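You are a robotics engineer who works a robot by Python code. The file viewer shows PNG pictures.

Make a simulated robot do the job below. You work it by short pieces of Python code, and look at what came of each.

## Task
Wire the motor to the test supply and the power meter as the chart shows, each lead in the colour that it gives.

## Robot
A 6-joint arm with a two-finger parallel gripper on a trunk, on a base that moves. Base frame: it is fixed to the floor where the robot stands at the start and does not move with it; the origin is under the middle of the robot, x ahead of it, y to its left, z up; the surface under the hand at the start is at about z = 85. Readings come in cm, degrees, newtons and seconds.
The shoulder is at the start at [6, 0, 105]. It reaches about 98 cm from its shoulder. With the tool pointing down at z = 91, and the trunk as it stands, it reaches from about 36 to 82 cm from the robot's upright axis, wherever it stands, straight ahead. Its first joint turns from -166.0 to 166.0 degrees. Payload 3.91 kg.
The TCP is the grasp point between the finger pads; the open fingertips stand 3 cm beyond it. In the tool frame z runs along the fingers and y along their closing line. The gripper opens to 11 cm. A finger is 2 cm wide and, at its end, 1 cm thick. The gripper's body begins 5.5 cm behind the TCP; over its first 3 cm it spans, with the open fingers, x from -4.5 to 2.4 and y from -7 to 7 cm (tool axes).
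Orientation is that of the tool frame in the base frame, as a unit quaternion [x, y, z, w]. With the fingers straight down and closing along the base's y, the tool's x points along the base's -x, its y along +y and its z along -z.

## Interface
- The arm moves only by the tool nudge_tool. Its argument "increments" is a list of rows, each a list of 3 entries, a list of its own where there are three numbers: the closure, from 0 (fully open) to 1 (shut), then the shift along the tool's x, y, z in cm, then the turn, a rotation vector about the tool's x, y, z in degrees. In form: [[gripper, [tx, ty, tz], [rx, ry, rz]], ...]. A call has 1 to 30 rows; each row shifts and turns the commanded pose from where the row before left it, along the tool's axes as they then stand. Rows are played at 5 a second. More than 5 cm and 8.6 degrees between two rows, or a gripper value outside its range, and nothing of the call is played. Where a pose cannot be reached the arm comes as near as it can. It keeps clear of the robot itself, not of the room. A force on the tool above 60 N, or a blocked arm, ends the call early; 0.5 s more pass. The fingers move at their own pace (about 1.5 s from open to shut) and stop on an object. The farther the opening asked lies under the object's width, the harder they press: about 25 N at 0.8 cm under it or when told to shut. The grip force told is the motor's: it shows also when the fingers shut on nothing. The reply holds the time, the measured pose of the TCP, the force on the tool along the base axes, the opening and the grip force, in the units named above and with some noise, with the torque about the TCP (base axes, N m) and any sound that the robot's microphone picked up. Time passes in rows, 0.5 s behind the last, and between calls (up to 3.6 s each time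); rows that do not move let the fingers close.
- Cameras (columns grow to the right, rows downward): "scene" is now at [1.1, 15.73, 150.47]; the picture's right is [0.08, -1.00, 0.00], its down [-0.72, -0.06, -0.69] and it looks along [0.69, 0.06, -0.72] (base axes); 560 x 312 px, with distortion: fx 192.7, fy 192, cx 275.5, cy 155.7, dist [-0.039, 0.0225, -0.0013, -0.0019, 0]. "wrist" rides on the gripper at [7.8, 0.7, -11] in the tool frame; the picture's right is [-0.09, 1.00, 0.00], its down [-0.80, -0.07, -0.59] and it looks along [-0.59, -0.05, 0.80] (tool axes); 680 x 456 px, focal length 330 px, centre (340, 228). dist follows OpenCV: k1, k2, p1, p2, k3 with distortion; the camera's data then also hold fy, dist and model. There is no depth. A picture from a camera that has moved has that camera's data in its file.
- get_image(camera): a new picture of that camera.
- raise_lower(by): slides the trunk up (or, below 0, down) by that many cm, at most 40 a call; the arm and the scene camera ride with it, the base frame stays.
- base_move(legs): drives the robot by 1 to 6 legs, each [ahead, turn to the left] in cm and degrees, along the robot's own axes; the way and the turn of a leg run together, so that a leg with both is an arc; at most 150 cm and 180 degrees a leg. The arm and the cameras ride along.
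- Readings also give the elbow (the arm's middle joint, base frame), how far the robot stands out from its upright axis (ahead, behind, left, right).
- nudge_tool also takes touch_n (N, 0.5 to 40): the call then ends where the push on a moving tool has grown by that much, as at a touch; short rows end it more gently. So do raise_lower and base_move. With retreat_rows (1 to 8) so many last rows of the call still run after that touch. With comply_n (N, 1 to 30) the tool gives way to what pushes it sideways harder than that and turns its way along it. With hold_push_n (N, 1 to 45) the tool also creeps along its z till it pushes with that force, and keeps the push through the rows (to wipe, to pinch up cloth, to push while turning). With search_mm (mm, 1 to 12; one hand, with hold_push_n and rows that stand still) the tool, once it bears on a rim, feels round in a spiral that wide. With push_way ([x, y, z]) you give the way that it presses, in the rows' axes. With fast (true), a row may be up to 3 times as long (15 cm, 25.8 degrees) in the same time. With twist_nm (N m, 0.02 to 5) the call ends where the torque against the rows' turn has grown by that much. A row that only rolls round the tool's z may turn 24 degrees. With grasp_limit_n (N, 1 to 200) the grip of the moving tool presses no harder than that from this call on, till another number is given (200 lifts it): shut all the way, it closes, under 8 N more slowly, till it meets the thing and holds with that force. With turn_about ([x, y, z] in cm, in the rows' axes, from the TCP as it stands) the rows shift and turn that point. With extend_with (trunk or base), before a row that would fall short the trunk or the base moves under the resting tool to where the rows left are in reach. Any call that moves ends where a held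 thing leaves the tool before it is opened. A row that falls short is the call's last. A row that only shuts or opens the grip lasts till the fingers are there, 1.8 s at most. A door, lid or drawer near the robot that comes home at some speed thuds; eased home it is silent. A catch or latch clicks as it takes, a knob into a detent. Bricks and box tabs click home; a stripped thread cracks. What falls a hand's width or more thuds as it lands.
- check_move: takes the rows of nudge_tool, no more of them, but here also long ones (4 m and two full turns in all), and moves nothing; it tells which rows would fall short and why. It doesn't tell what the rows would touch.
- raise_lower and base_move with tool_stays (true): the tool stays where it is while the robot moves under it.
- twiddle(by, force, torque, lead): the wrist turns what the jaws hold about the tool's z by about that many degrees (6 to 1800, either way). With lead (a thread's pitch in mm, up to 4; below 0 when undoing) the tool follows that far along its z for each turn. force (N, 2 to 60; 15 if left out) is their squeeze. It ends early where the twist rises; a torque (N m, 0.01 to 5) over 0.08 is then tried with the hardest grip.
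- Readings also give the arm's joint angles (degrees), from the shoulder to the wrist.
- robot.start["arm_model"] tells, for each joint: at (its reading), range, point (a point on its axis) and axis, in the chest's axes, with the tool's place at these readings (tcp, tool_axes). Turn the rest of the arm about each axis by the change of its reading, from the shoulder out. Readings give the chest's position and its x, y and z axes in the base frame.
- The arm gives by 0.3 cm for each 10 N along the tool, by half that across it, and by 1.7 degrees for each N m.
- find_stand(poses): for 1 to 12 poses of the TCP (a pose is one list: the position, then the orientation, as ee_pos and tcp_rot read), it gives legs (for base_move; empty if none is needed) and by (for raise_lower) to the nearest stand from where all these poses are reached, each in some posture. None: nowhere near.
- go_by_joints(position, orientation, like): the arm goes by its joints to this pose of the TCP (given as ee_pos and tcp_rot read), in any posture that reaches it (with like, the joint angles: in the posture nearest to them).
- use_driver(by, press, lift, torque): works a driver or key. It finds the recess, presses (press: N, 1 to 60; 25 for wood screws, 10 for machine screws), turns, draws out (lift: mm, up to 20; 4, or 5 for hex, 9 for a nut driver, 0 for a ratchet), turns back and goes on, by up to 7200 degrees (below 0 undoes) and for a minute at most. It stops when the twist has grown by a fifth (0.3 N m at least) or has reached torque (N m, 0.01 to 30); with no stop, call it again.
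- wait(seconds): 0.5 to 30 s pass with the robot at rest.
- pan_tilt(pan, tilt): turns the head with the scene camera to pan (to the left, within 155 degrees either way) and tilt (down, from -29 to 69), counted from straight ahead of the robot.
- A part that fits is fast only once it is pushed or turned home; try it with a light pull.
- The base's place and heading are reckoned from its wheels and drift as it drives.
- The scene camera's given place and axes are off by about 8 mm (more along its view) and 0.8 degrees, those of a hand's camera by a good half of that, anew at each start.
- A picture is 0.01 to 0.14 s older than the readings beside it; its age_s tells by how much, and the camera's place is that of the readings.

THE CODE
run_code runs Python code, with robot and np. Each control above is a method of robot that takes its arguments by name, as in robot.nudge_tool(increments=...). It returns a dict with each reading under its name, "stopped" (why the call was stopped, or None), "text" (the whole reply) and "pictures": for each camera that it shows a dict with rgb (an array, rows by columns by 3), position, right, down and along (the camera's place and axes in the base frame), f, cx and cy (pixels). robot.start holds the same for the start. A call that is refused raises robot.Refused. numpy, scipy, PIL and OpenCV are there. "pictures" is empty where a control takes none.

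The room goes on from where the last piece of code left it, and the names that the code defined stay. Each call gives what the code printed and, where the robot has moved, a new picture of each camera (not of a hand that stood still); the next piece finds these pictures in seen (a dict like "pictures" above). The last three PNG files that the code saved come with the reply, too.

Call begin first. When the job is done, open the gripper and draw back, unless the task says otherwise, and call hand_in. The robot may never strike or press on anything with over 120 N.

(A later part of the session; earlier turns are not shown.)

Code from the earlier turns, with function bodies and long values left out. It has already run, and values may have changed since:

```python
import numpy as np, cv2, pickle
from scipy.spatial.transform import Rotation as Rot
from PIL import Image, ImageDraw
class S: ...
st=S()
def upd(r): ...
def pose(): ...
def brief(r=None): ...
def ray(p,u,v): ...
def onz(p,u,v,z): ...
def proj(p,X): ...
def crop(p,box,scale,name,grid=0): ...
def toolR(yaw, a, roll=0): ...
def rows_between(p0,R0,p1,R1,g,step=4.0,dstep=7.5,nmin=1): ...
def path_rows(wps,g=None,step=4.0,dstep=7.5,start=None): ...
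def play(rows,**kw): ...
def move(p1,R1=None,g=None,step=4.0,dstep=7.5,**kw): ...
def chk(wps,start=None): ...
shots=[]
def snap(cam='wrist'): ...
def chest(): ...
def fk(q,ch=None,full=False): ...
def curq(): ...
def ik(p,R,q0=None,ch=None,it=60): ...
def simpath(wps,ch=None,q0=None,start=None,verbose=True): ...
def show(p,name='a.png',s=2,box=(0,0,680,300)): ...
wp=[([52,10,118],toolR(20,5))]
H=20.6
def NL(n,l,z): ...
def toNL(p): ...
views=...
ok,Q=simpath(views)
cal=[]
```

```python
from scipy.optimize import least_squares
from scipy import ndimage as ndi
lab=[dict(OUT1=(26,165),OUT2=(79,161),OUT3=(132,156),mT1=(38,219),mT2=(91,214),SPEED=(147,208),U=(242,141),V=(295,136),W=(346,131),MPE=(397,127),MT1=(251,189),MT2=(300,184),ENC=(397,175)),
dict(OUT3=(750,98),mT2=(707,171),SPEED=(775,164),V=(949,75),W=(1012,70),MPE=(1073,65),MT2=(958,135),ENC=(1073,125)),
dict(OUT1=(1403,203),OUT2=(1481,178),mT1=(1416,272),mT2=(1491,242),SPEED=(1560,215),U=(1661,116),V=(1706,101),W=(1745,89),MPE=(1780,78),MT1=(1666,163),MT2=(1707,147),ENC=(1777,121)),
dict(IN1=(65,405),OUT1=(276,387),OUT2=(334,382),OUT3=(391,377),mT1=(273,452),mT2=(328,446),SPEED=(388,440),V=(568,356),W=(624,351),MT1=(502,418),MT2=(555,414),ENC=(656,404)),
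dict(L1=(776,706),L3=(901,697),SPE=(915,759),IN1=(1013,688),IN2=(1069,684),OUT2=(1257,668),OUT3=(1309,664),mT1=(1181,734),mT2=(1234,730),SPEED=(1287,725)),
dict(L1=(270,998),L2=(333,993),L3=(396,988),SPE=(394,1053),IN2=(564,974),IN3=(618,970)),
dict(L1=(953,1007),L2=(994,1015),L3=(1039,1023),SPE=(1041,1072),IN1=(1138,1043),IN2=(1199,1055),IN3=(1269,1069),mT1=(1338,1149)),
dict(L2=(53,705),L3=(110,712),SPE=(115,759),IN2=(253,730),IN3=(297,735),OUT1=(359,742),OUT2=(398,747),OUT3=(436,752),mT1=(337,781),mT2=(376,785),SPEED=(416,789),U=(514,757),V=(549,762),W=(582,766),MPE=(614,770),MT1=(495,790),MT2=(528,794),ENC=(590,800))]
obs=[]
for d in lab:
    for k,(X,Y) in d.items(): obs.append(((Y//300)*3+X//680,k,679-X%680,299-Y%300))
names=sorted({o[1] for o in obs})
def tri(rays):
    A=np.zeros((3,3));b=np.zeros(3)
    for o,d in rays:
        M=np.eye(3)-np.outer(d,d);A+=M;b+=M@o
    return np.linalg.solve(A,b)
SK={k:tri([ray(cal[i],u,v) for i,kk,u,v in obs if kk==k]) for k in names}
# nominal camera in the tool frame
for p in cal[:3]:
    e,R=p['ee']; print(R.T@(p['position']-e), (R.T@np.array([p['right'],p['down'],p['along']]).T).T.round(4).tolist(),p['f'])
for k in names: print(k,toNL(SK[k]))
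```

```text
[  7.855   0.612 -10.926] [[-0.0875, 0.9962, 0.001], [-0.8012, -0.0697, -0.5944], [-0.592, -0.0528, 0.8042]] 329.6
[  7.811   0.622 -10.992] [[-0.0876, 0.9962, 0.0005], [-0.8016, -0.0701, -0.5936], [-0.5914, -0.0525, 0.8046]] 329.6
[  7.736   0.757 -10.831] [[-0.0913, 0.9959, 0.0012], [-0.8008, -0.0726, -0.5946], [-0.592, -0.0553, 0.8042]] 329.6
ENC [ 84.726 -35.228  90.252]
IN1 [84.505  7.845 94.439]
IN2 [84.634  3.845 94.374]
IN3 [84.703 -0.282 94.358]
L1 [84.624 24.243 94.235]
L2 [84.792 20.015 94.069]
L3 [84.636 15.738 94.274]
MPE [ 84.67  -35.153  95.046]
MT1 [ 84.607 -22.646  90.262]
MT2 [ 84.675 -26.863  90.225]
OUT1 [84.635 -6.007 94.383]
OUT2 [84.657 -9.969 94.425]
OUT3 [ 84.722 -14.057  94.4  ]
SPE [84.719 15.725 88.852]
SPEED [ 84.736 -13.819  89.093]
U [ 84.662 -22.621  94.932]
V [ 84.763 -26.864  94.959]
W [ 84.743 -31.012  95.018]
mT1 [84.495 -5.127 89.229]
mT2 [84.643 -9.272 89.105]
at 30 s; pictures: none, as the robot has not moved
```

```python
def camRt(p): return np.array([p['right'],p['down'],p['along']]).T, np.array(p['position'],float)
def orth(R): u,s,v=np.linalg.svd(R); return u@v
MN_t=np.mean([p['ee'][1].T@(p['position']-p['ee'][0]) for p in shots],0)
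MN_R=orth(np.mean([p['ee'][1].T@camRt(p)[0] for p in shots],0))
print(MN_t,np.std([p['ee'][1].T@(p['position']-p['ee'][0]) for p in shots],0))
CALP=np.zeros(7)
def cc(p,x=None):
    x=CALP if x is None else x
    R,t=camRt(p); R=orth(R); t=t+R@x[:3]; R=R@Rot.from_rotvec(x[3:6]).as_matrix()
    q=dict(p); q.update(position=t,right=R[:,0],down=R[:,1],along=R[:,2],f=p['f']*(1+x[6]),cx=339.5,cy=227.5); return q
def rectify(p,c,e1,e2,half=1.5,res=0.04,half2=None):
    half2=half2 or half
    a=np.arange(-half,half+1e-6,res); b=np.arange(-half2,half2+1e-6,res)
    A,B=np.meshgrid(a,b); X=c+A[...,None]*e1+B[...,None]*e2
    uv=proj(p,X.reshape(-1,3)).reshape(A.shape+(2,)).astype(np.float32)
    return cv2.remap(p['rgb'],uv[...,0],uv[...,1],cv2.INTER_CUBIC,borderValue=0),A,B
eN=NL(1,0,0);eL=NL(0,1,0);eZ=np.array([0,0,1.])
def detect_sock(p,c,dbg=None):
    uv=proj(p,c)[0]
    if not(12<uv[0]<668 and 12<uv[1]<270): return None
    im,A,B=rectify(p,c,-eL,-eZ,1.5)
    g=im.astype(float).mean(2); r=np.hypot(A,B)
    bg=np.percentile(g[(r>1.15)],60); fg=np.median(g[(r<0.6)&(r>0.35)])
    if bg<fg*1.35: return None
    m=ndi.binary_fill_holes(g<(bg+fg)/2); m=ndi.binary_opening(m,np.hypot(*np.mgrid[-8:9,-8:9])<=8); lb,n=ndi.label(m); k=lb[len(A)//2,len(A)//2]
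    if k==0: return None
    m=lb==k; ca,cb=A[m].mean(),B[m].mean(); rad=np.sqrt(m.sum()/np.pi)*0.04
    ed=m&~ndi.binary_erosion(m); dev=np.hypot(A[ed]-ca,B[ed]-cb).std()
    if dbg is not None: dbg.append(im)
    if dev>0.045 or not 0.7<rad<1.05: return None
    return proj(p,c-ca*eL-cb*eZ)[0],rad,dev
def ba(cal,obs,fitcam=True):
    x0=np.r_[CALP,np.concatenate([SK[k] for k in names])]
    def res(x):
        P=[cc(p,x[:7]) for p in cal]; out=[]
        for i,k,u,v in obs:
            j=names.index(k); out.append(proj(P[i],x[7+3*j:10+3*j])[0]-(u,v))
        return np.r_[np.concatenate(out),x[:3]/0.5*0.3,x[3:6]/0.01*0.3,x[6]/0.005*0.3]
    s=least_squares(res,x0,loss='soft_l1',f_scale=0.5); return s
for it in range(2):
    obs=[];rads=[];dbg=[]
    for i,p in enumerate(cal):
        for k in names:
            d=detect_sock(cc(p),SK[k],dbg)
            if d: obs.append((i,k,*d[0])); rads.append(d[1])
    s=ba(cal,obs); CALP=s.x[:7]; SK={k:s.x[7+3*j:10+3*j] for j,k in enumerate(names)}
    print(len(obs),'rms',np.sqrt(np.mean(s.fun[:-7]**2)),'cal',CALP[:3],np.degrees(CALP[3:6]),CALP[6],'rad',np.median(rads))
for k in names: print(k,toNL(SK[k]),sum(o[1]==k for o in obs))
e=s.fun[:-7].reshape(-1,2)
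for i in range(len(cal)):
    m=np.array([o[0]==i for o in obs]); print(i,m.sum(),e[m].mean(0),e[m].std(0))
Image.fromarray(np.vstack([np.hstack(dbg[i*14:i*14+14]) for i in range(6)])).save('a.png')
```

```text
[  7.789   0.666 -10.958] [0.062 0.108 0.076]
135 rms 0.6426063634204666 cal [-0.47   0.309  0.651] [-0.39   0.269  0.386] -0.003354261444285188 rad 0.8350005836506793
141 rms 0.6367732479077349 cal [-0.479  0.333  0.586] [-0.316  0.262  0.39 ] -0.0012041186843583164 rad 0.8337798219106762
ENC [ 85.577 -35.684  90.324] 7
IN1 [85.335  7.605 94.624] 6
IN2 [85.302  3.611 94.614] 8
IN3 [85.34  -0.411 94.6  ] 6
L1 [85.283 23.896 94.572] 6
L2 [85.303 19.652 94.548] 5
L3 [85.21  15.444 94.61 ] 6
MPE [ 85.528 -35.674  95.115] 4
MT1 [ 85.537 -23.068  90.279] 7
MT2 [ 85.6   -27.308  90.262] 7
OUT1 [85.394 -6.375 94.596] 8
OUT2 [ 85.43  -10.37   94.598] 9
OUT3 [ 85.501 -14.388  94.57 ] 7
SPE [85.222 15.445 89.323] 7
SPEED [ 85.516 -14.19   89.25 ] 9
U [ 85.514 -23.095  95.095] 5
V [ 85.593 -27.311  95.075] 7
W [ 85.614 -31.513  95.078] 7
mT1 [85.377 -5.384 89.299] 11
mT2 [85.492 -9.583 89.246] 9
0 13 [-0.743  0.293] [0.317 0.158]
1 8 [0.233 0.042] [0.123 0.122]
2 12 [1.094 0.484] [0.399 0.149]
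3 12 [-0.279 -0.601] [0.211 0.163]
4 14 [ 1.045 -0.337] [0.369 0.116]
5 17 [-0.157 -0.582] [0.422 0.307]
6 18 [-0.16   0.131] [0.502 0.146]
7 10 [-0.513 -0.466] [0.53  0.259]
8 10 [ 0.148 -0.579] [0.329 0.182]
9 7 [0.258 0.812] [0.147 0.216]
10 8 [0.252 0.594] [0.29  0.217]
11 12 [-0.516  1.021] [0.432 0.368]
at 30 s; pictures: a.png
```

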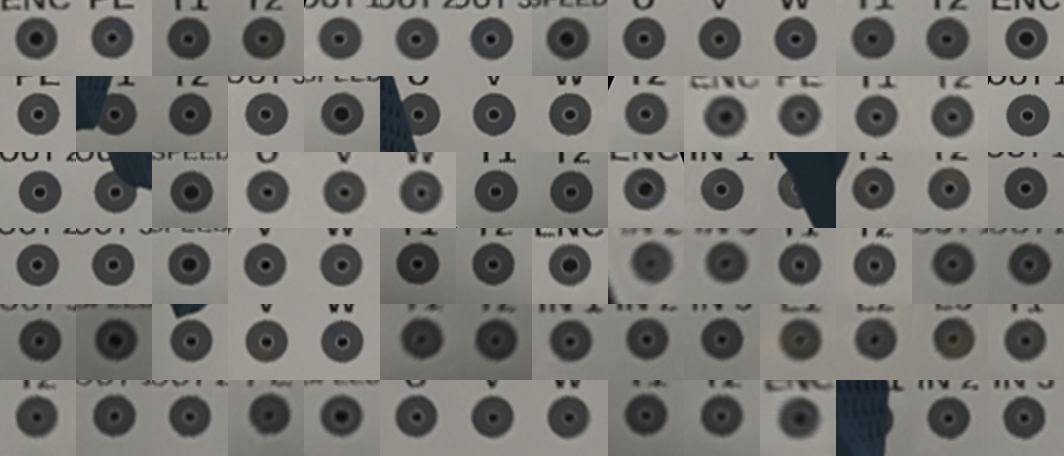

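```python
def from_ee(p):
    e,R=p['ee']; Rc=R@MN_R; q=dict(p); q.update(position=e+R@MN_t,right=Rc[:,0],down=Rc[:,1],along=Rc[:,2]); return q
s2=ba([from_ee(p) for p in cal],obs); print('ee rms',np.sqrt(np.mean(s2.fun[:-7]**2)),s2.x[:7])
for p in cal:
    e,R=p['ee']; print((R.T@(p['position']-e)).round(2), np.degrees(Rot.from_matrix(MN_R.T@R.T@orth(camRt(p)[0])).as_rotvec()).round(2),p['age_s'])
L=[]
for i in range(6):
    p=snap(); L.append(p); print(p['ee'][0],st.r['tcp_rot'],p['position'],p['along'],st.r['joint angles'],st.r['chest position'],st.r['t'])
```

```text
ee rms 0.6889097129657908 [-0.251  0.265  0.204 -0.002  0.002  0.004  0.009]
[  7.86   0.61 -10.93] [-0.02 -0.01 -0.03] 0.08
[  7.81   0.62 -10.99] [ 0.03  0.01 -0.01] 0.081
[  7.74   0.76 -10.83] [-0.03 -0.15  0.13] 0.066
[  7.7    0.81 -10.98] [ 0.02 -0.17 -0.09] 0.067
[  7.85   0.38 -10.98] [-0.03 -0.03 -0.05] 0.069
[  7.71   0.67 -10.91] [-0.11  0.07 -0.  ] 0.07
[  7.82   0.68 -11.05] [-0.05  0.13  0.03] 0.071
[  7.79   0.83 -11.08] [-0.06  0.08  0.04] 0.089
[  7.7    0.77 -10.98] [-0.04  0.05  0.11] 0.074
[  7.69   0.73 -11.  ] [0.01 0.15 0.07] 0.075
[  7.86   0.56 -11.02] [ 0.01  0.05 -0.11] 0.094
[  7.8    0.69 -10.87] [0.17 0.01 0.08] 0.062
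[ 69.56  36.55 107.89] [-0.179, 0.981, 0.012, 0.07] [ 60.65  33.94 117.54] [ 0.672  0.197 -0.714] [-34.2, 35.8, 0.0, 71.1, -2.1, 65.3, 14.3] [8.73, 0.04, 105.03] 30.1
[ 69.56  36.55 107.89] [-0.179, 0.981, 0.012, 0.07] [ 60.65  33.94 117.54] [ 0.672  0.197 -0.714] [-34.2, 35.8, 0.0, 71.1, -2.1, 65.3, 14.3] [8.73, 0.04, 105.03] 30.1
[ 69.56  36.55 107.89] [-0.179, 0.981, 0.012, 0.07] [ 60.65  33.94 117.54] [ 0.672  0.197 -0.714] [-34.2, 35.8, 0.0, 71.1, -2.1, 65.3, 14.3] [8.73, 0.04, 105.03] 30.1
[ 69.56  36.55 107.89] [-0.179, 0.981, 0.012, 0.07] [ 60.65  33.94 117.54] [ 0.672  0.197 -0.714] [-34.2, 35.8, 0.0, 71.1, -2.1, 65.3, 14.3] [8.73, 0.04, 105.03] 30.1
[ 69.56  36.55 107.89] [-0.179, 0.981, 0.012, 0.07] [ 60.65  33.94 117.54] [ 0.672  0.197 -0.714] [-34.2, 35.8, 0.0, 71.1, -2.1, 65.3, 14.3] [8.73, 0.04, 105.03] 30.1
[ 69.56  36.55 107.89] [-0.179, 0.981, 0.012, 0.07] [ 60.65  33.94 117.54] [ 0.672  0.197 -0.714] [-34.2, 35.8, 0.0, 71.1, -2.1, 65.3, 14.3] [8.73, 0.04, 105.03] 30.1
at 30 s; pictures: none, as the robot has not moved
```

```python
r=robot.get_image(camera='wrist'); print(r.keys(), r['text'])
for i in range(8):
    r=upd(robot.wait(seconds=0.5)); p=snap(); print(p['ee'][0],st.r['tcp_rot'],p['position'],p['along'].round(4).tolist(),st.r['joint angles'],st.r['chest position'],st.r['robot x, y, heading'],st.r['t'],st.r['contact_force'], detect_sock(cc(p),SK['IN1'])[0])
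```

```text
dict_keys(['stopped', 'text', 'taken', 'pictures']) taken
[ 69.55  36.56 107.9 ] [-0.18, 0.981, 0.012, 0.07] [ 60.64  33.94 117.54] [0.672, 0.1976, -0.7137] [-34.3, 35.7, 0.0, 71.1, -2.1, 65.2, 14.3] [8.73, 0.04, 105.03] [8.61, 0.29, 0.1] 30.6 [-0.2, -0.4, -0.3] [324.214 172.151]
[ 69.55  36.56 107.91] [-0.18, 0.981, 0.012, 0.07] [ 60.64  33.94 117.55] [0.672, 0.1977, -0.7136] [-34.3, 35.7, 0.0, 71.1, -2.1, 65.2, 14.3] [8.73, 0.04, 105.03] [8.61, 0.29, 0.1] 31.1 [0.2, 0.2, -0.2] [324.192 172.099]
[ 69.55  36.56 107.9 ] [-0.18, 0.981, 0.012, 0.07] [ 60.64  33.94 117.54] [0.672, 0.1977, -0.7136] [-34.3, 35.7, 0.0, 71.1, -2.1, 65.2, 14.3] [8.73, 0.04, 105.03] [8.61, 0.29, 0.1] 31.6 [-0.1, -0.2, 0.8] [324.194 172.121]
[ 69.55  36.56 107.9 ] [-0.18, 0.981, 0.012, 0.07] [ 60.64  33.94 117.54] [0.672, 0.1977, -0.7136] [-34.3, 35.7, 0.0, 71.1, -2.1, 65.2, 14.3] [8.73, 0.04, 105.03] [8.61, 0.29, 0.1] 32.1 [0.0, -0.2, 0.9] [324.219 172.112]
[ 69.55  36.56 107.9 ] [-0.18, 0.981, 0.012, 0.07] [ 60.64  33.94 117.54] [0.672, 0.1977, -0.7136] [-34.3, 35.7, 0.0, 71.1, -2.1, 65.2, 14.3] [8.73, 0.04, 105.03] [8.61, 0.29, 0.1] 32.6 [-0.3, -0.1, 0.5] [324.201 172.116]
[ 69.55  36.56 107.9 ] [-0.18, 0.981, 0.012, 0.07] [ 60.64  33.94 117.54] [0.672, 0.1977, -0.7136] [-34.3, 35.7, 0.0, 71.1, -2.1, 65.2, 14.3] [8.73, 0.04, 105.03] [8.61, 0.29, 0.1] 33.1 [-0.1, -0.9, -0.3] [324.193 172.123]
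[ 69.55  36.56 107.9 ] [-0.18, 0.981, 0.012, 0.07] [ 60.64  33.94 117.54] [0.672, 0.1977, -0.7136] [-34.3, 35.7, 0.0, 71.1, -2.1, 65.2, 14.3] [8.73, 0.04, 105.03] [8.61, 0.29, 0.1] 33.6 [0.2, -0.3, -0.1] [324.199 172.128]
[ 69.55  36.56 107.9 ] [-0.18, 0.981, 0.012, 0.07] [ 60.64  33.94 117.54] [0.672, 0.1977, -0.7136] [-34.3, 35.7, 0.0, 71.1, -2.1, 65.2, 14.3] [8.73, 0.04, 105.03] [8.61, 0.29, 0.1] 34.1 [0.0, 0.3, 0.2] [324.219 172.092]
at 34 s; pictures: scene, wrist
```

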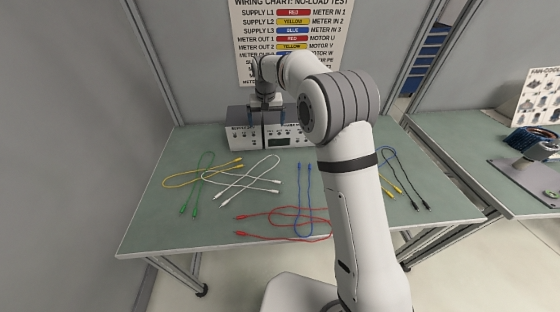

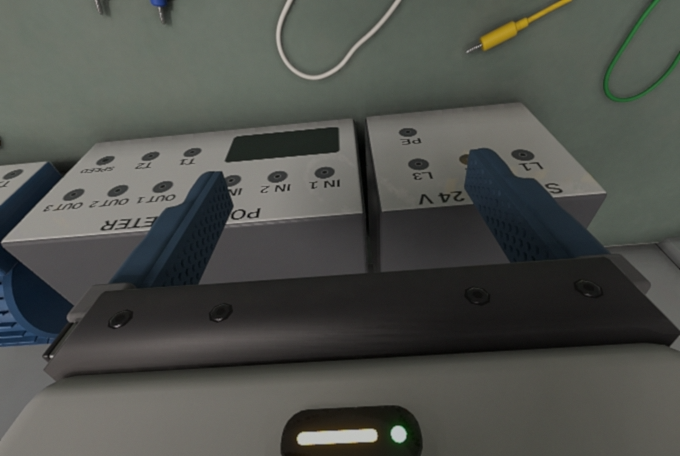

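```python
views=[(NL(70,32,110),toolR(H,-5)),(NL(58,32,110),toolR(H,-12)),(NL(68,12,110),toolR(H,-10)),(NL(54,12,110),toolR(H,-15)),(NL(52,-10,110),toolR(H,-15)),(NL(70,-10,110),toolR(H,-10)),(NL(70,-36,110),toolR(H,-5)),(NL(58,-44,110),toolR(H-20,-10))]
ok,Q=simpath(views)
STILL=lambda n=2:[[st.g,[0,0,0],[0,0,0]]]*n
def tour(views):
    out=[]
    for v in views:
        r=play(path_rows([v])+STILL())
        if r['stopped']: break
        out.append(snap())
    return out
if ok: top=tour(views)
HM=np.ones((456,680),np.uint8)
cv2.fillPoly(HM,[np.array([(0,456),(0,400),(40,340),(85,280),(108,275),(160,205),(200,166),(228,166),(240,205),(208,278),(497,258),(459,188),(465,145),(492,143),(520,172),(545,180),(612,250),(640,255),(680,310),(680,456)])],0)
def ortho(ps,n0=36,n1=90,l0=-65,l1=55,z=85.3,res=0.08,name='a.png',mask=None):
    ls=np.arange(l1,l0,-res); ns=np.arange(n1,n0,-res); Lg,Ng=np.meshgrid(ls,ns)
    X=Ng[...,None]*eN+Lg[...,None]*eL+z*eZ
    best=np.zeros(Lg.shape); out=np.zeros(Lg.shape+(3,),np.uint8)
    for p in ps:
        q=cc(p) if p['cam']=='wrist' else p
        uv=proj(q,X.reshape(-1,3)).reshape(Lg.shape+(2,)).astype(np.float32)
        D=X-q['position']; dep=D@q['along']; dist=np.linalg.norm(D,axis=2)
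        m=cv2.remap((HM if mask is None else mask) if p['cam']=='wrist' else np.ones(p['rgb'].shape[:2],np.uint8),uv[...,0],uv[...,1],cv2.INTER_NEAREST,borderValue=0)
        w=m*(dep>1)*(-D[...,2]/dist)/dist*q['f']
        im=cv2.remap(p['rgb'],uv[...,0],uv[...,1],cv2.INTER_CUBIC)
        k=w>best; out[k]=im[k]; best[k]=w[k]
    im=Image.fromarray(out); d=ImageDraw.Draw(im); g=5 if l1-l0>25 else 1
    for l in range(int(np.ceil(l0/g))*g,int(l1)+1,g):
        x=(l1-l)/res; d.line([x,0,x,8],fill=(255,0,255)); d.text((x+2,8),str(l),fill=(255,255,0))
        for n in range(int(np.ceil(n0/g))*g,int(n1)+1,g):
            y=(n1-n)/res; d.ellipse([x-1,y-1,x+1,y+1],fill=(255,0,255))
    for n in range(int(np.ceil(n0/g))*g,int(n1)+1,g):
        y=(n1-n)/res; d.text((2,y-5),str(n),fill=(255,255,0))
    if name: im.save(name)
    return im
ortho(top,z=84.9)
```

```text
ok True err 0.0000 margin [106.  71.  37. 157.  26. 136.] min|j5| 65 end [ 20.  34.  71.  -3.  84. -20.]
at 49 s; pictures: scene, wrist, a.png
```

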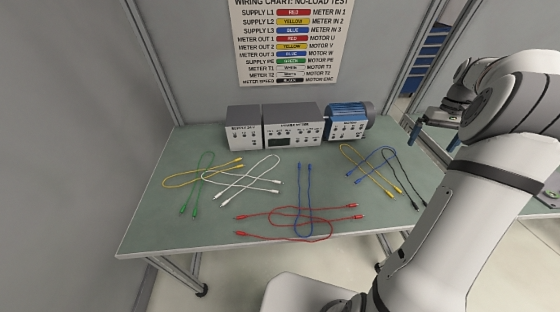

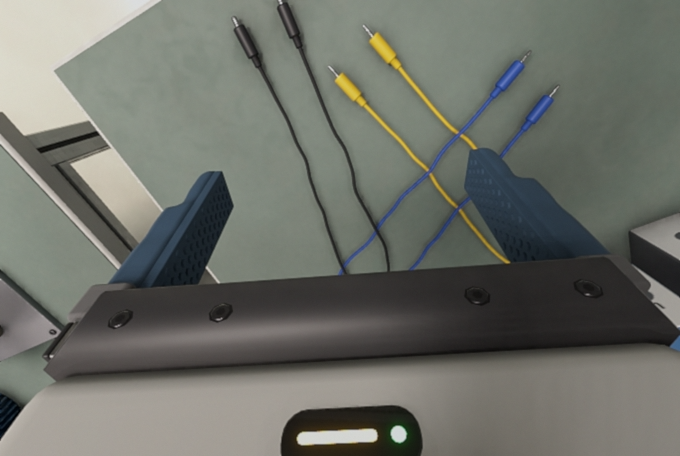

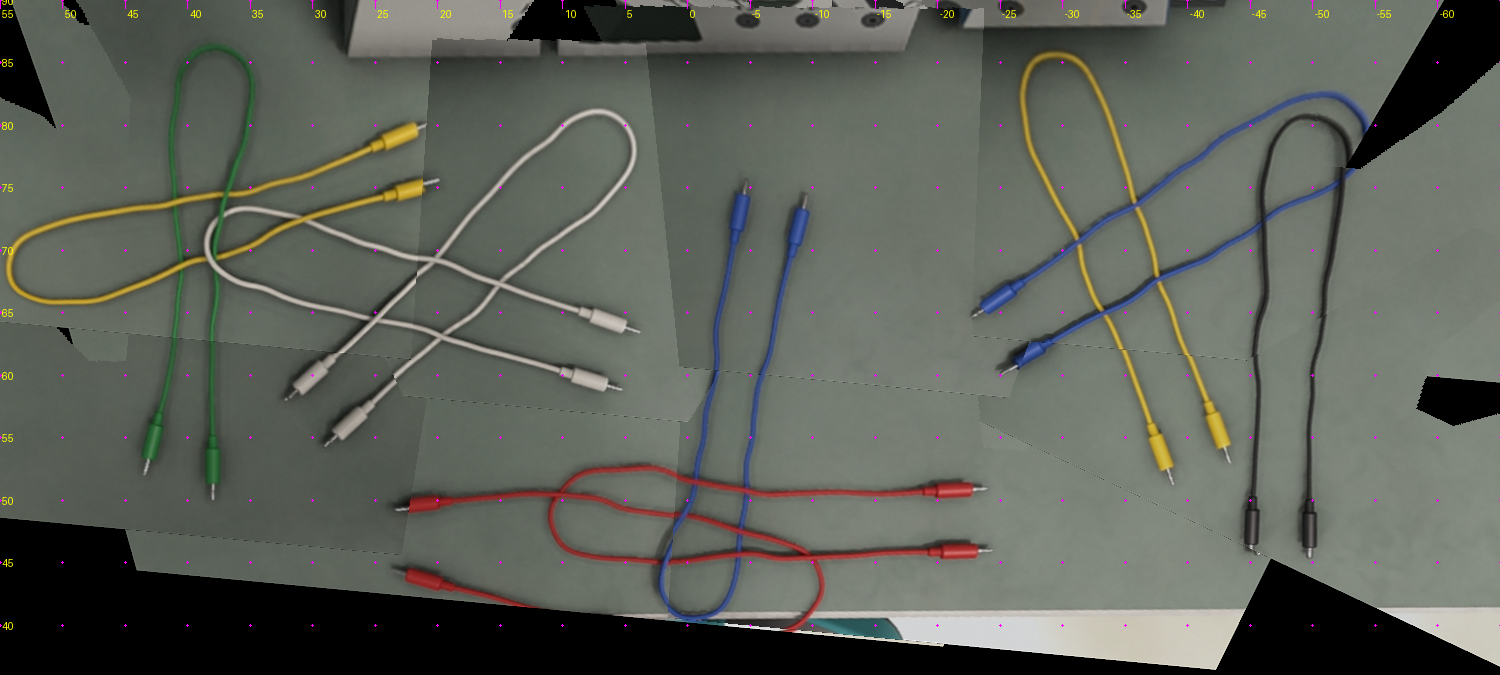

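```python
ortho(top,50,88,5,56,z=85.0,res=0.04,name='a.png')
ortho(top,38,56,-15,18,z=85.0,res=0.03,name='b.png')
a=top[2]['rgb']; Image.fromarray(np.hstack([np.array(crop(a,(140,150,260,290),5,'c.png',10)),np.array(crop(a,(445,130,565,270),5,'c.png',10))])).save('c.png')
```

```text
at 49 s; pictures: a.png, b.png, c.png
```

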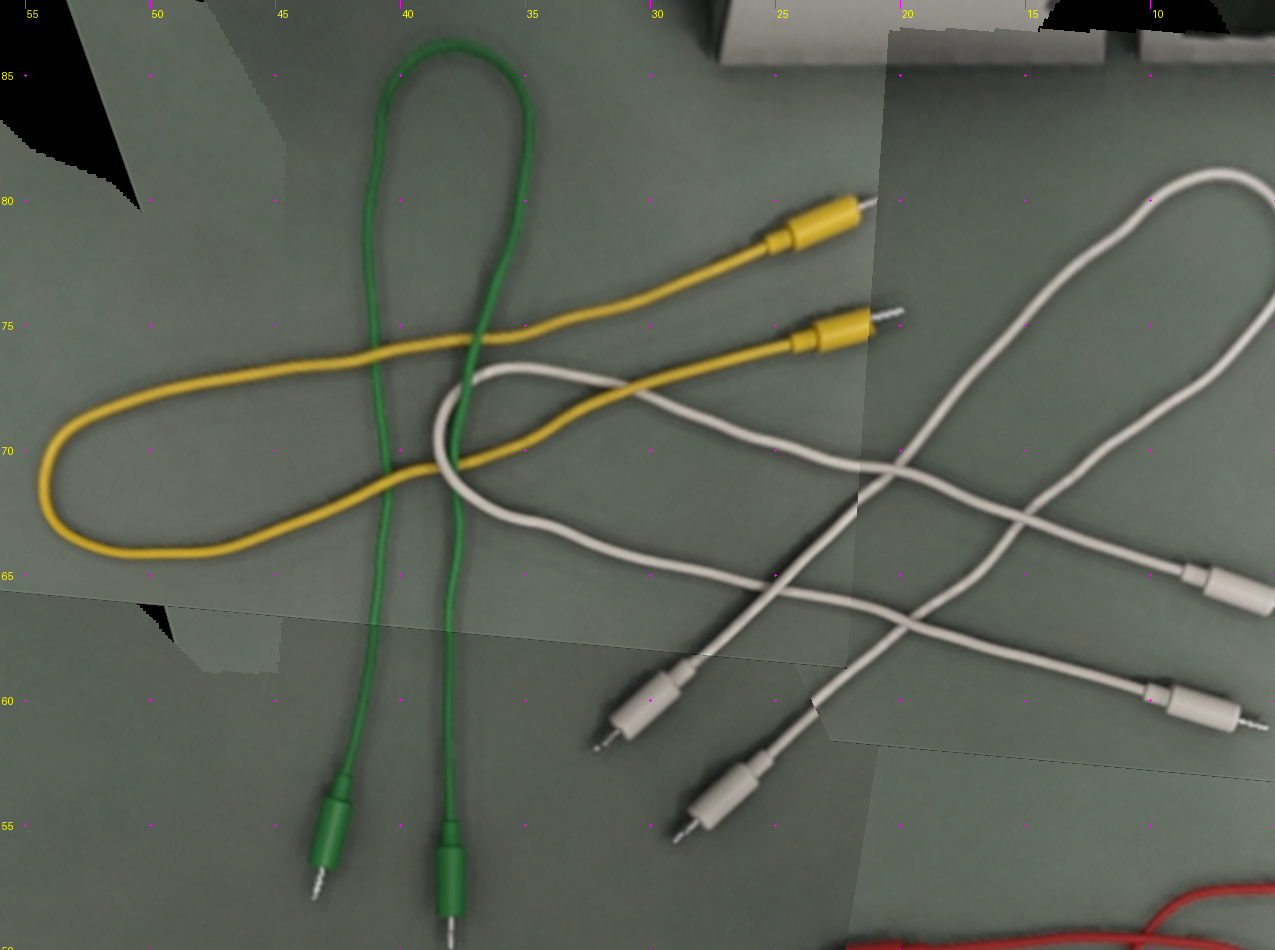

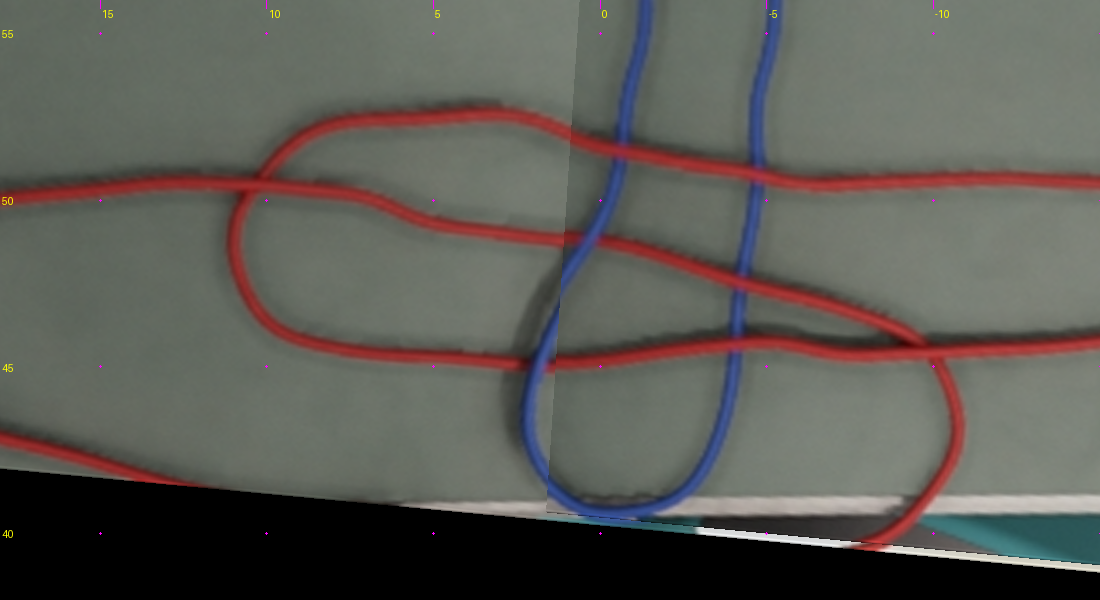

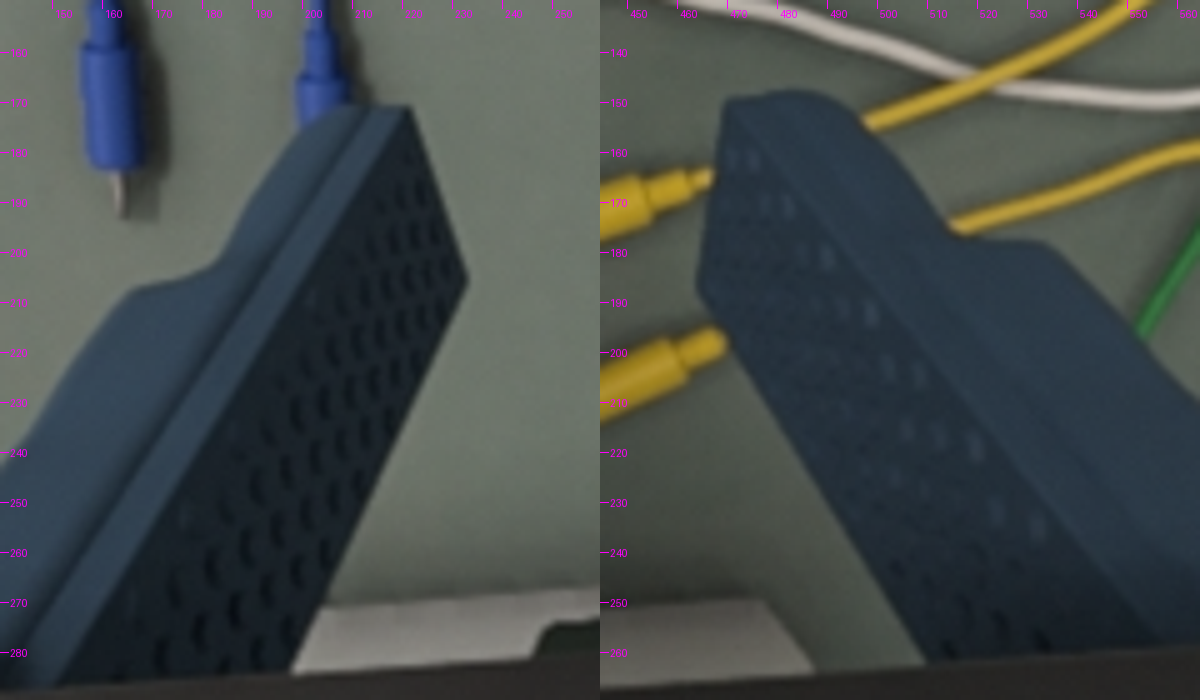

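```python
def toolcam(x=None):
    return cc(dict(position=MN_t,right=MN_R[:,0],down=MN_R[:,1],along=MN_R[:,2],f=329.6),x)
FC=[((221.3,170.5),(1,-5.505,3)),((233,205),(-1,-5.505,3)),((469.5,149.3),(1,5.505,3)),((464,186.5),(-1,5.505,3))]
for x in (np.zeros(7),CALP):
    tc=toolcam(x); print('cam',tc['position'])
    for uv,X in FC:
        o,d=ray(tc,*uv); print(o+d*(X[1]-o[1])/d[1], proj(tc,X)[0]-uv)
print(np.mean([p['ee'][1].T@(p['position']-p['ee'][0]) for p in cal+top],0))
```

```text
cam [  7.789   0.666 -10.958]
[ 1.247 -5.505  3.114] [0.872 5.814]
[-0.701 -5.505  3.142] [0.916 6.46 ]
[1.874 5.505 1.862] [-10.724   8.014]
[0.142 5.505 1.833] [-10.371   8.609]
cam [  7.217   0.135 -10.686]
[ 1.101 -5.505  2.343] [ 4.735 -4.656]
[-0.697 -5.505  2.346] [ 5.117 -2.066]
[0.666 5.505 3.227] [ 2.782 -5.059]
[-1.234  5.505  3.196] [ 1.951 -2.248]
[  7.762   0.658 -10.965]
at 49 s; pictures: none, as the robot has not moved
```

```python
def ba2(cal,obs,FC,sz=0.1):
    n=len(cal)
    x0=np.r_[CALP,0.9,3.0,0.0,np.concatenate([SK[k] for k in names]),np.zeros(6*n)]
    ii=np.array([o[0] for o in obs]); jj=np.array([names.index(o[1]) for o in obs]); uv=np.array([o[2:] for o in obs])
    def res(x):
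        X=x[10:70].reshape(-1,3); D=x[70:].reshape(-1,6); out=np.zeros_like(uv)
        for i in range(n):
            xx=x[:7].copy(); xx[:6]+=D[i]; m=ii==i
            if m.any(): out[m]=proj(cc(cal[i],xx),X[jj[m]])-uv[m]
        tc=toolcam(x[:7])
        f=np.concatenate([proj(tc,[P[0]*x[7]+x[9],P[1],x[8]])[0]-u for u,P in FC])
        return np.r_[out.ravel()/0.12,f/0.4,x[:3]/0.5,x[3:6]/0.01,x[6]/0.003,(x[8]-3)/sz,x[9]/0.05,(D[:,:3]/0.06).ravel(),(D[:,3:]/np.radians(0.08)).ravel()]
    s=least_squares(res,x0); return s
s=ba2(cal,obs,FC); x=s.x
print('cal',x[:3],np.degrees(x[3:6]),x[6],'pad',x[7:10],'rms',np.sqrt(np.mean(s.fun[:2*len(obs)]**2))*0.12,s.fun[2*len(obs):2*len(obs)+8]*0.4)
C=np.linalg.inv(s.jac.T@s.jac); print('sd',np.sqrt(np.diag(C))[:13])
print(x[70:].reshape(-1,6).std(0))
CALP=x[:7]; SK={k:x[10+3*j:13+3*j] for j,k in enumerate(names)}
print(toolcam()['position'])
for k in names: print(k,toNL(SK[k]))
A=np.array([toNL(SK[k]) for k in names]); co=np.linalg.lstsq(np.c_[np.ones(20),A[:,1],A[:,2]-92],A[:,0],rcond=None)[0]; print(co,np.degrees(co[1:]))
```

```text
cal [-0.349  0.191  0.671] [-0.263  0.414  0.313] -0.0005669575707677458 pad [0.926 2.927 0.024] rms 0.03036380909730216 [ 0.166 -0.026  0.016  0.003  0.148  0.032 -0.19   0.003]
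sd [0.022 0.063 0.068 0.001 0.001 0.001 0.001 0.01  0.073 0.042 0.073 0.043 0.083]
[0.043 0.049 0.041 0.001 0.001 0.001]
[  7.269   0.269 -10.532]
ENC [ 85.699 -35.486  90.095]
IN1 [85.313  7.818 94.407]
IN2 [85.338  3.818 94.412]
IN3 [85.377 -0.182 94.407]
L1 [85.16  24.04  94.419]
L2 [85.2   19.821 94.418]
L3 [85.235 15.627 94.42 ]
MPE [ 85.698 -35.489  94.901]
MT1 [ 85.586 -22.883  90.097]
MT2 [ 85.628 -27.086  90.092]
OUT1 [85.435 -6.178 94.402]
OUT2 [ 85.47  -10.185  94.399]
OUT3 [ 85.507 -14.187  94.398]
SPE [85.238 15.633 89.109]
SPEED [ 85.511 -13.985  89.092]
U [ 85.578 -22.885  94.908]
V [ 85.622 -27.087  94.903]
W [ 85.656 -31.285  94.902]
mT1 [85.432 -5.173 89.095]
mT2 [85.47  -9.384 89.094]
[85.38  -0.009 -0.001] [-0.516 -0.063]
at 49 s; pictures: none, as the robot has not moved
```

```python
H=21.12; eN=NL(1,0,0); eL=NL(0,1,0)
def tipof(p=None,R=None,loc=(0,0,2.93)):
    if p is None: p,R=pose()
    return p+R@np.array(loc)
def G(gap): return float(np.clip(1-gap/11.01,0,1))
A_=25
R=toolR(H,A_)
wp=[(NL(62,-20,106),R),(NL(70,-15,96),R),(NL(70,-15,89.5),R)]
ok,_=simpath(wp)
r=play(path_rows(wp,g=G(3.0))+[[G(3.0),[0,0,0],[0,0,0]]]*2); brief()
pa=snap()
print('corner',toNL(tipof(loc=(0.93,0,2.93))))
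r=move(pose()[0]-[0,0,2.2],R,step=0.15,touch_n=2.0); print(r['text']); print('corner',toNL(tipof(loc=(0.93,0,2.93))))
r=upd(robot.wait(seconds=0.5)); brief(); print('corner',toNL(tipof(loc=(0.93,0,2.93))))
pb=snap()
move(pose()[0]+[0,0,6],R); brief()
```

```text
ok True err 0.0000 margin [144.  84.  30. 136.  31. 134.] min|j5| 11 end [-10.  33. 113.  28.  11. -38.]
t 52.1 pos [70.76, 10.99, 89.3] q [-0.18, 0.96, 0.038, 0.21] F [0.3, -1.0, -0.6] M [-0.01, 0.01, 0.02] gap 2.95 gf 0.0 stop None J [-9.3, 32.7, 0.0, 113.5, 26.6, 10.6, -37.1]
corner [ 70.344 -15.252  86.249]
STOPPED: stopped in row 11: the force on the tool changed by as much as was asked; the commanded pose now lies on the row's line, as far along as the tool got
t: 54.8
ee_pos: [70.94, 11.16, 88.11]
tcp_rot: [-0.18, 0.96, 0.038, 0.21]
contact_force: [-0.5, -0.8, 1.4]
moment: [0.02, 0.05, -0.02]
finger_gap: 2.94
gripper_force: 0.1
joint angles: [-9.4, 34.3, 0.0, 113.1, 29.5, 9.6, -40.0]
elbow: [40.2, 4.01, 135.91]
joints allow a turn about the tool's z of: [220.0, -130.0]
trunk travel left (down, up): [-47.5, 13.5]
robot x, y, heading: [8.61, 0.29, 0.1]
stands out: [65.0, 26.0, 26.3, 26.3]
chest position: [8.72, 0.03, 105.03]
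chest axes: [[1.0, 0.0006, 0.0], [-0.0006, 1.0, 0.0], [0.0, 0.0, 1.0]]
head pan, tilt: [15.1, 45.1]
stopped in row 11: the force on the tool changed by as much as was asked; the commanded pose now lies on the row's line, as far along as the tool got
corner [ 70.573 -15.158  85.059]
t 55.3 pos [70.94, 11.16, 88.11] q [-0.18, 0.96, 0.038, 0.21] F [0.3, 0.2, 1.2] M [0.02, 0.01, 0.02] gap 2.94 gf 0.0 stop None J [-9.4, 34.3, 0.0, 113.1, 29.5, 9.6, -39.9]
corner [ 70.573 -15.158  85.059]
t 56.3 pos [71.07, 11.27, 94.06] q [-0.18, 0.959, 0.043, 0.214] F [-0.6, -0.9, 0.1] M [0.0, -0.01, -0.03] gap 2.98 gf 0.1 stop None J [-9.3, 27.9, 0.0, 112.2, 19.3, 16.0, -29.2]
at 56 s; pictures: scene, wrist
```

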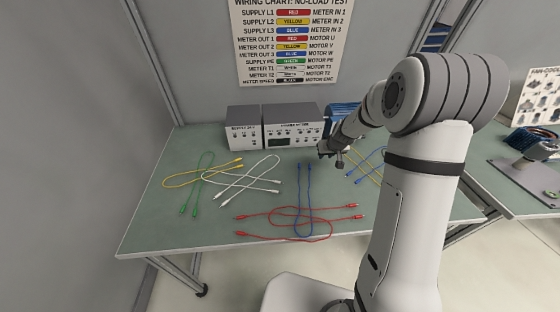

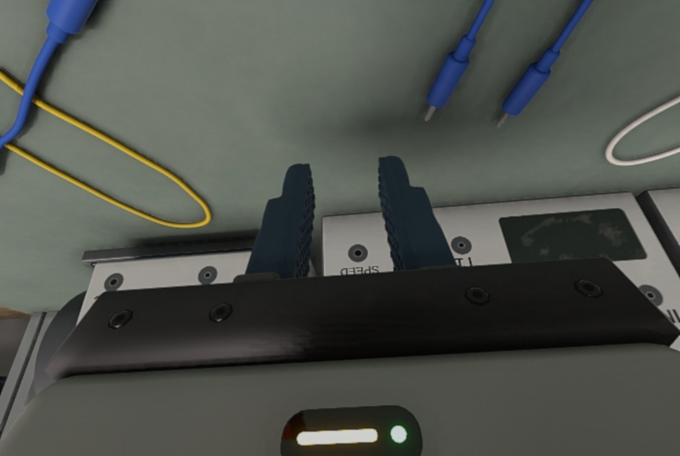

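```python
ZT=85.05
def wrap(a): return (a+180)%360-180
plugs0=[(55,43,165),(53,38,180),(79,23,-68),(75,22,-75),(64,6,-108),(59.5,8,-105),(60,30,135),(56,27,135),(73,-4,-8),(72,-9,-12),(50,21,95),(44,21,75),(51,-21,-90),(46,-22,-90),(54,-38,-160),(55,-42,-160),(66,-25,125),(62,-27,120),(48,-45,180),(48,-50,180)]
cp,cR=chest()
for dz in (0,-8,-14):
    ch=(cp+[0,0,dz],cR); out=[]
    for n,l,h in plugs0:
        p=NL(n,l,88.2); Rr=toolR(H+h,25); p=p-Rr[:,2]*[2.93,2.93,0]
        az=np.degrees(np.arctan2(p[1]-cp[1],p[0]-cp[0]-6))
        q,e=ik(p,Rr,[-az,30,100,0,50,np.clip(-wrap(H+h-az),-170,170)],ch); out.append(np.r_[q,e*1000])
    out=np.array(out); print(dz,'min',out.min(0).round(),'max',out.max(0).round())
    out=[]
    for k in names:
        p=SK[k]-3*eN+2.7*eZ; az=np.degrees(np.arctan2(p[1]-cp[1],p[0]-cp[0]-6))
        q,e=ik(p,toolR(H,25),[-az,30,100,0,30,0],ch); out.append(np.r_[q,e*1000])
    out=np.array(out); print('  sock min',out.min(0).round(),'max',out.max(0).round())
pc=snap()
a=ortho([top[5]],68,78,-12,-1,z=ZT+0.6,res=0.02,name=None); b=ortho([pc],68,78,-12,-1,z=ZT+0.6,res=0.02,name=None)
c=ortho([top[7]],43,53,-53,-42,z=ZT+0.6,res=0.02,name=None); d=ortho([top[2]],72,82,17,28,z=ZT+0.6,res=0.02,name=None)
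Image.fromarray(np.vstack([np.hstack([a,b]),np.hstack([c,d])])).save('a.png')
```

```text
0 min [ -63.   21.   54.  -65.    9. -157.    0.] max [ 24.  63. 142.  95.  73. 149.   0.]
  sock min [-47.  38.  67. -16.  24. -40.   0.] max [ 6. 52. 89. 18. 43. 36.  0.]
-8 min [ -63.    8.   51.  -45.   18. -155.    0.] max [ 24.  58. 140.  53.  81. 146.   0.]
  sock min [-47.  33.  61. -14.  33. -36.   0.] max [ 6. 47. 86. 15. 52. 32.  0.]
-14 min [ -63.    0.   46.  -36.   27. -154.    0.] max [ 24.  55. 136.  36.  88. 144.   0.]
  sock min [-47.  31.  54. -12.  40. -33.   0.] max [ 6. 44. 82. 14. 60. 30.  0.]
at 56 s; pictures: a.png
```

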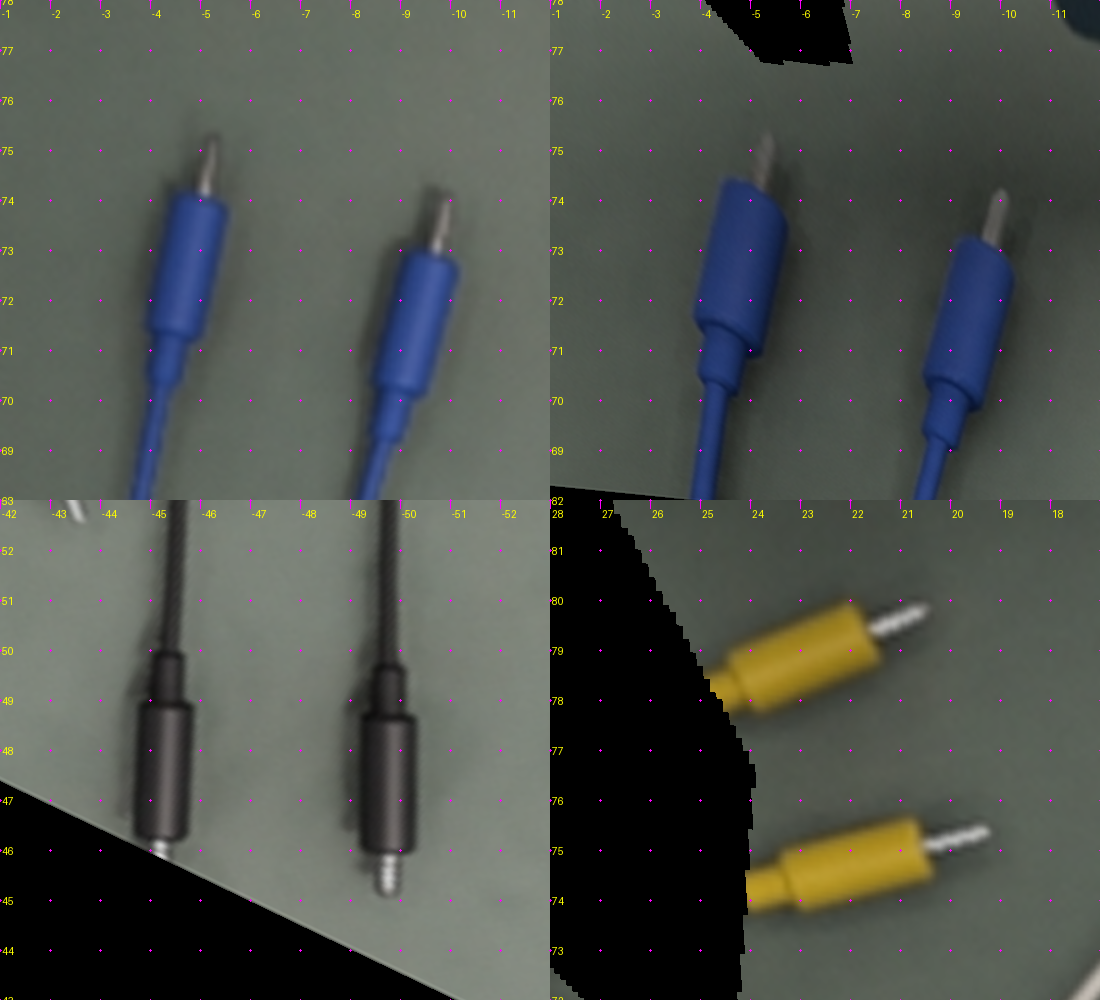

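```python
RH=0.55
def udir(h,pit=0):
    return np.cos(np.radians(pit))*(np.cos(np.radians(h))*eN+np.sin(np.radians(h))*eL)+np.sin(np.radians(pit))*eZ
def cyl_hull(q,c,u,s0,s1,r,n=20):
    a=np.cross(u,[0.01,0.02,1]); a/=np.linalg.norm(a); b=np.cross(u,a); t=np.linspace(0,2*np.pi,n,endpoint=False)
    ring=r*(np.cos(t)[:,None]*a+np.sin(t)[:,None]*b)
    uv=proj(q,np.vstack([c+s0*u+ring,c+s1*u+ring]))
    return uv[cv2.convexHull(uv.astype(np.float32),returnPoints=False)[:,0]]
def sd_poly(P,X):
    E=np.roll(P,-1,0)-P; N=np.c_[E[:,1],-E[:,0]]; N/=np.linalg.norm(N,axis=1)[:,None]+1e-12
    if ((P.mean(0)-P[0])@N[0])>0: N=-N
    return (X@N.T-(P*N).sum(1)).max(1)
PARTS=[(-1.4,1.4,RH),(-2.4,-1.4,0.3),(-3.0,-2.4,0.2)]
def plug_sd(q,c,u,X): return np.min([sd_poly(cyl_hull(q,c,u,*pt),X) for pt in PARTS],0)
def cmask(rgb,col):
    I=rgb.astype(float)+3; R_,G_,B_=I[...,0],I[...,1],I[...,2]; S_=R_+G_+B_
    bg=np.median(I[:260].reshape(-1,3),0); Lb=bg.sum()
    if col=='blue': m=((B_-G_)/S_+0.02)/0.17
    elif col=='red': m=((R_-G_)/S_+0.03)/0.33
    elif col=='yellow': m=((R_-B_)/S_)/0.30
    elif col=='green': m=((G_-R_)/S_-0.04)/0.17
    elif col=='white': m=np.clip(((R_-G_)/S_+0.025)/0.035,0,1)*np.clip((S_/Lb-0.85)/0.3,0,1)*np.clip(1.5-np.abs(R_-B_)/S_/0.08,0,1)
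    elif col=='black': m=np.maximum(np.clip(((R_-G_)/S_+0.02)/0.03,0,1)*np.clip((1.15-S_/Lb)/0.2,0,1),np.clip((0.55-S_/Lb)/0.2,0,1))*np.clip(1.5-np.abs(R_-B_)/S_/0.08,0,1)
    return np.clip(m,0,1)
def handmask(gap):
    m=np.ones((456,680),np.uint8); tc=toolcam()
    cv2.fillPoly(m,[np.array([(0,456),(0,400),(40,340),(85,282),(612,250),(640,255),(680,310),(680,456)])],0)
    for sg in (-1,1):
        for z0,z1,th in((-6,3.0,1.0),(-6,0.9,1.9)):
            P=np.array([[x,sg*(gap/2+y),z] for x in(-1.05,1.05) for y in(-0.05,th) for z in(z0,z1)])
            cv2.fillConvexPoly(m,cv2.convexHull(proj(tc,P).round().astype(np.int32)),0)
    return m
_snap=snap
def snap(cam='wrist'):
    p=_snap(cam); p['gap']=st.r['finger_gap']; return p
def fit_plug(ps,col,n,l,h,z=None,free=False,name='a.png',search=1.0):
    z=ZT+RH if z is None else z
    Q_=[cc(p) for p in ps]; M=[cmask(p['rgb'],col) for p in ps]; HMs=[handmask(p.get('gap',11)) for p in ps]
    def window(x,pad):
        W=[]
        for q,m,hm in zip(Q_,M,HMs):
            P=cyl_hull(q,NL(*x[:3]),udir(x[3],x[4]),-2.8,1.4+pad,RH+pad)
            k=np.zeros((456,680),np.uint8); cv2.fillConvexPoly(k,P.round().astype(np.int32),1); v,u=np.nonzero(k&hm); W.append((np.c_[u,v].astype(float),m[v,u]))
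        return W
    def res(x,W,soft,sz,sp):
        out=[1/(1+np.exp(np.clip(plug_sd(q,NL(*x[:3]),udir(x[3],x[4]),X)/soft,-30,30)))-m for q,(X,m) in zip(Q_,W) if len(X)]
        return np.r_[np.concatenate(out),(x[2]-z)/sz,x[4]/sp]
    x=np.array([n,l,z,h,0.])
    for pad,soft,fr in((search+0.3,3,0),(0.6,1.5,0),(0.4,0.6,free)):
        W=window(x,pad); s=least_squares(res,x,args=(W,soft,0.5 if fr else 0.002,15 if fr else 0.05),x_scale=[.1,.1,.1,2,2],diff_step=None,max_nfev=25); x=s.x
    if name:
        tiles=[]
        for q in Q_: tiles.append(overlay(q,NL(*x[:3]),udir(x[3],x[4]),col))
        Image.fromarray(np.hstack(tiles)).save(name)
    print('plug n,l,z,h,pitch',x.round(2),'rms %.3f'%np.sqrt(np.mean(s.fun**2)))
    return x
def pinlen(col): return 0.9 if col=='black' else 1.3
def overlay(q,c,u,col,half=70,sc=3,extra=None):
    cu,cv_=proj(q,c)[0]; x0,y0=int(cu-half),int(cv_-half)
    im=Image.fromarray(q['rgb']).crop((x0,y0,x0+2*half,y0+2*half)).resize((2*half*sc,2*half*sc),Image.BICUBIC); d=ImageDraw.Draw(im)
    for pt in PARTS[:2]+[(1.4,1.4+pinlen(col),0.18)]:
        P=(cyl_hull(q,c,u,*pt)-[x0,y0]+.5)*sc; d.line([tuple(a) for a in P]+[tuple(P[0])],fill=(255,0,255))
    for X in (extra if extra is not None else []):
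        a=(proj(q,X)[0]-[x0,y0]+.5)*sc; d.ellipse([a[0]-2,a[1]-2,a[0]+2,a[1]+2],outline=(0,255,255))
    return np.array(im)[::-1,::-1]
S0=-0.85
def grasp_pose(x,a=25,clear=0.08,s0=S0):
    R=toolR(H+x[3],a); corner=NL(x[0],x[1],ZT+clear)+s0*udir(x[3]); return corner-R@np.array([0.93,0,2.93]),R
move(pose()[0]+[0,0,6],None)
r=upd(robot.raise_lower(by=-10,tool_stays=True)); brief()
x=fit_plug([pc],'blue',72.7,-4.7,-10,name=None)
pg,Rg=grasp_pose(x)
wp=[(pg+[0,0,9],Rg),(pg+[0,0,4],Rg)]; ok,_=simpath(wp)
play(path_rows(wp)+STILL()); brief(); p1=snap()
x=fit_plug([p1],'blue',*x[[0,1,3]])
x2=fit_plug([pc,p1,top[5]],'blue',*x[[0,1,3]],free=True)
```

```text
t 59.4 pos [70.92, 11.11, 100.23] q [-0.18, 0.959, 0.043, 0.213] F [0.8, -0.4, -0.1] M [-0.03, -0.01, 0.01] gap 2.98 gf 0.1 stop None J [-9.2, 15.3, 0.0, 102.5, 8.7, 37.8, -17.6]
plug n,l,z,h,pitch [ 72.54  -4.79  85.6  -11.78   0.01] rms 0.182
ok True err 0.0000 margin [140.  97.  39. 151.  77. 147.] min|j5| 27 end [-24.  21. 108. -13.  27.  25.]
t 61.1 pos [68.19, 21.55, 91.65] q [-0.077, 0.973, 0.017, 0.217] F [0.0, -0.1, -0.3] M [0.01, -0.02, -0.03] gap 2.98 gf 0.0 stop None J [-24.1, 21.4, 0.0, 108.2, -14.3, 26.7, 26.7]
plug n,l,z,h,pitch [ 72.34  -4.69  85.6  -12.2    0.01] rms 0.221
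plug n,l,z,h,pitch [ 72.45  -4.72  85.58 -12.84   2.98] rms 0.200
at 61 s; pictures: scene, wrist, a.png
```

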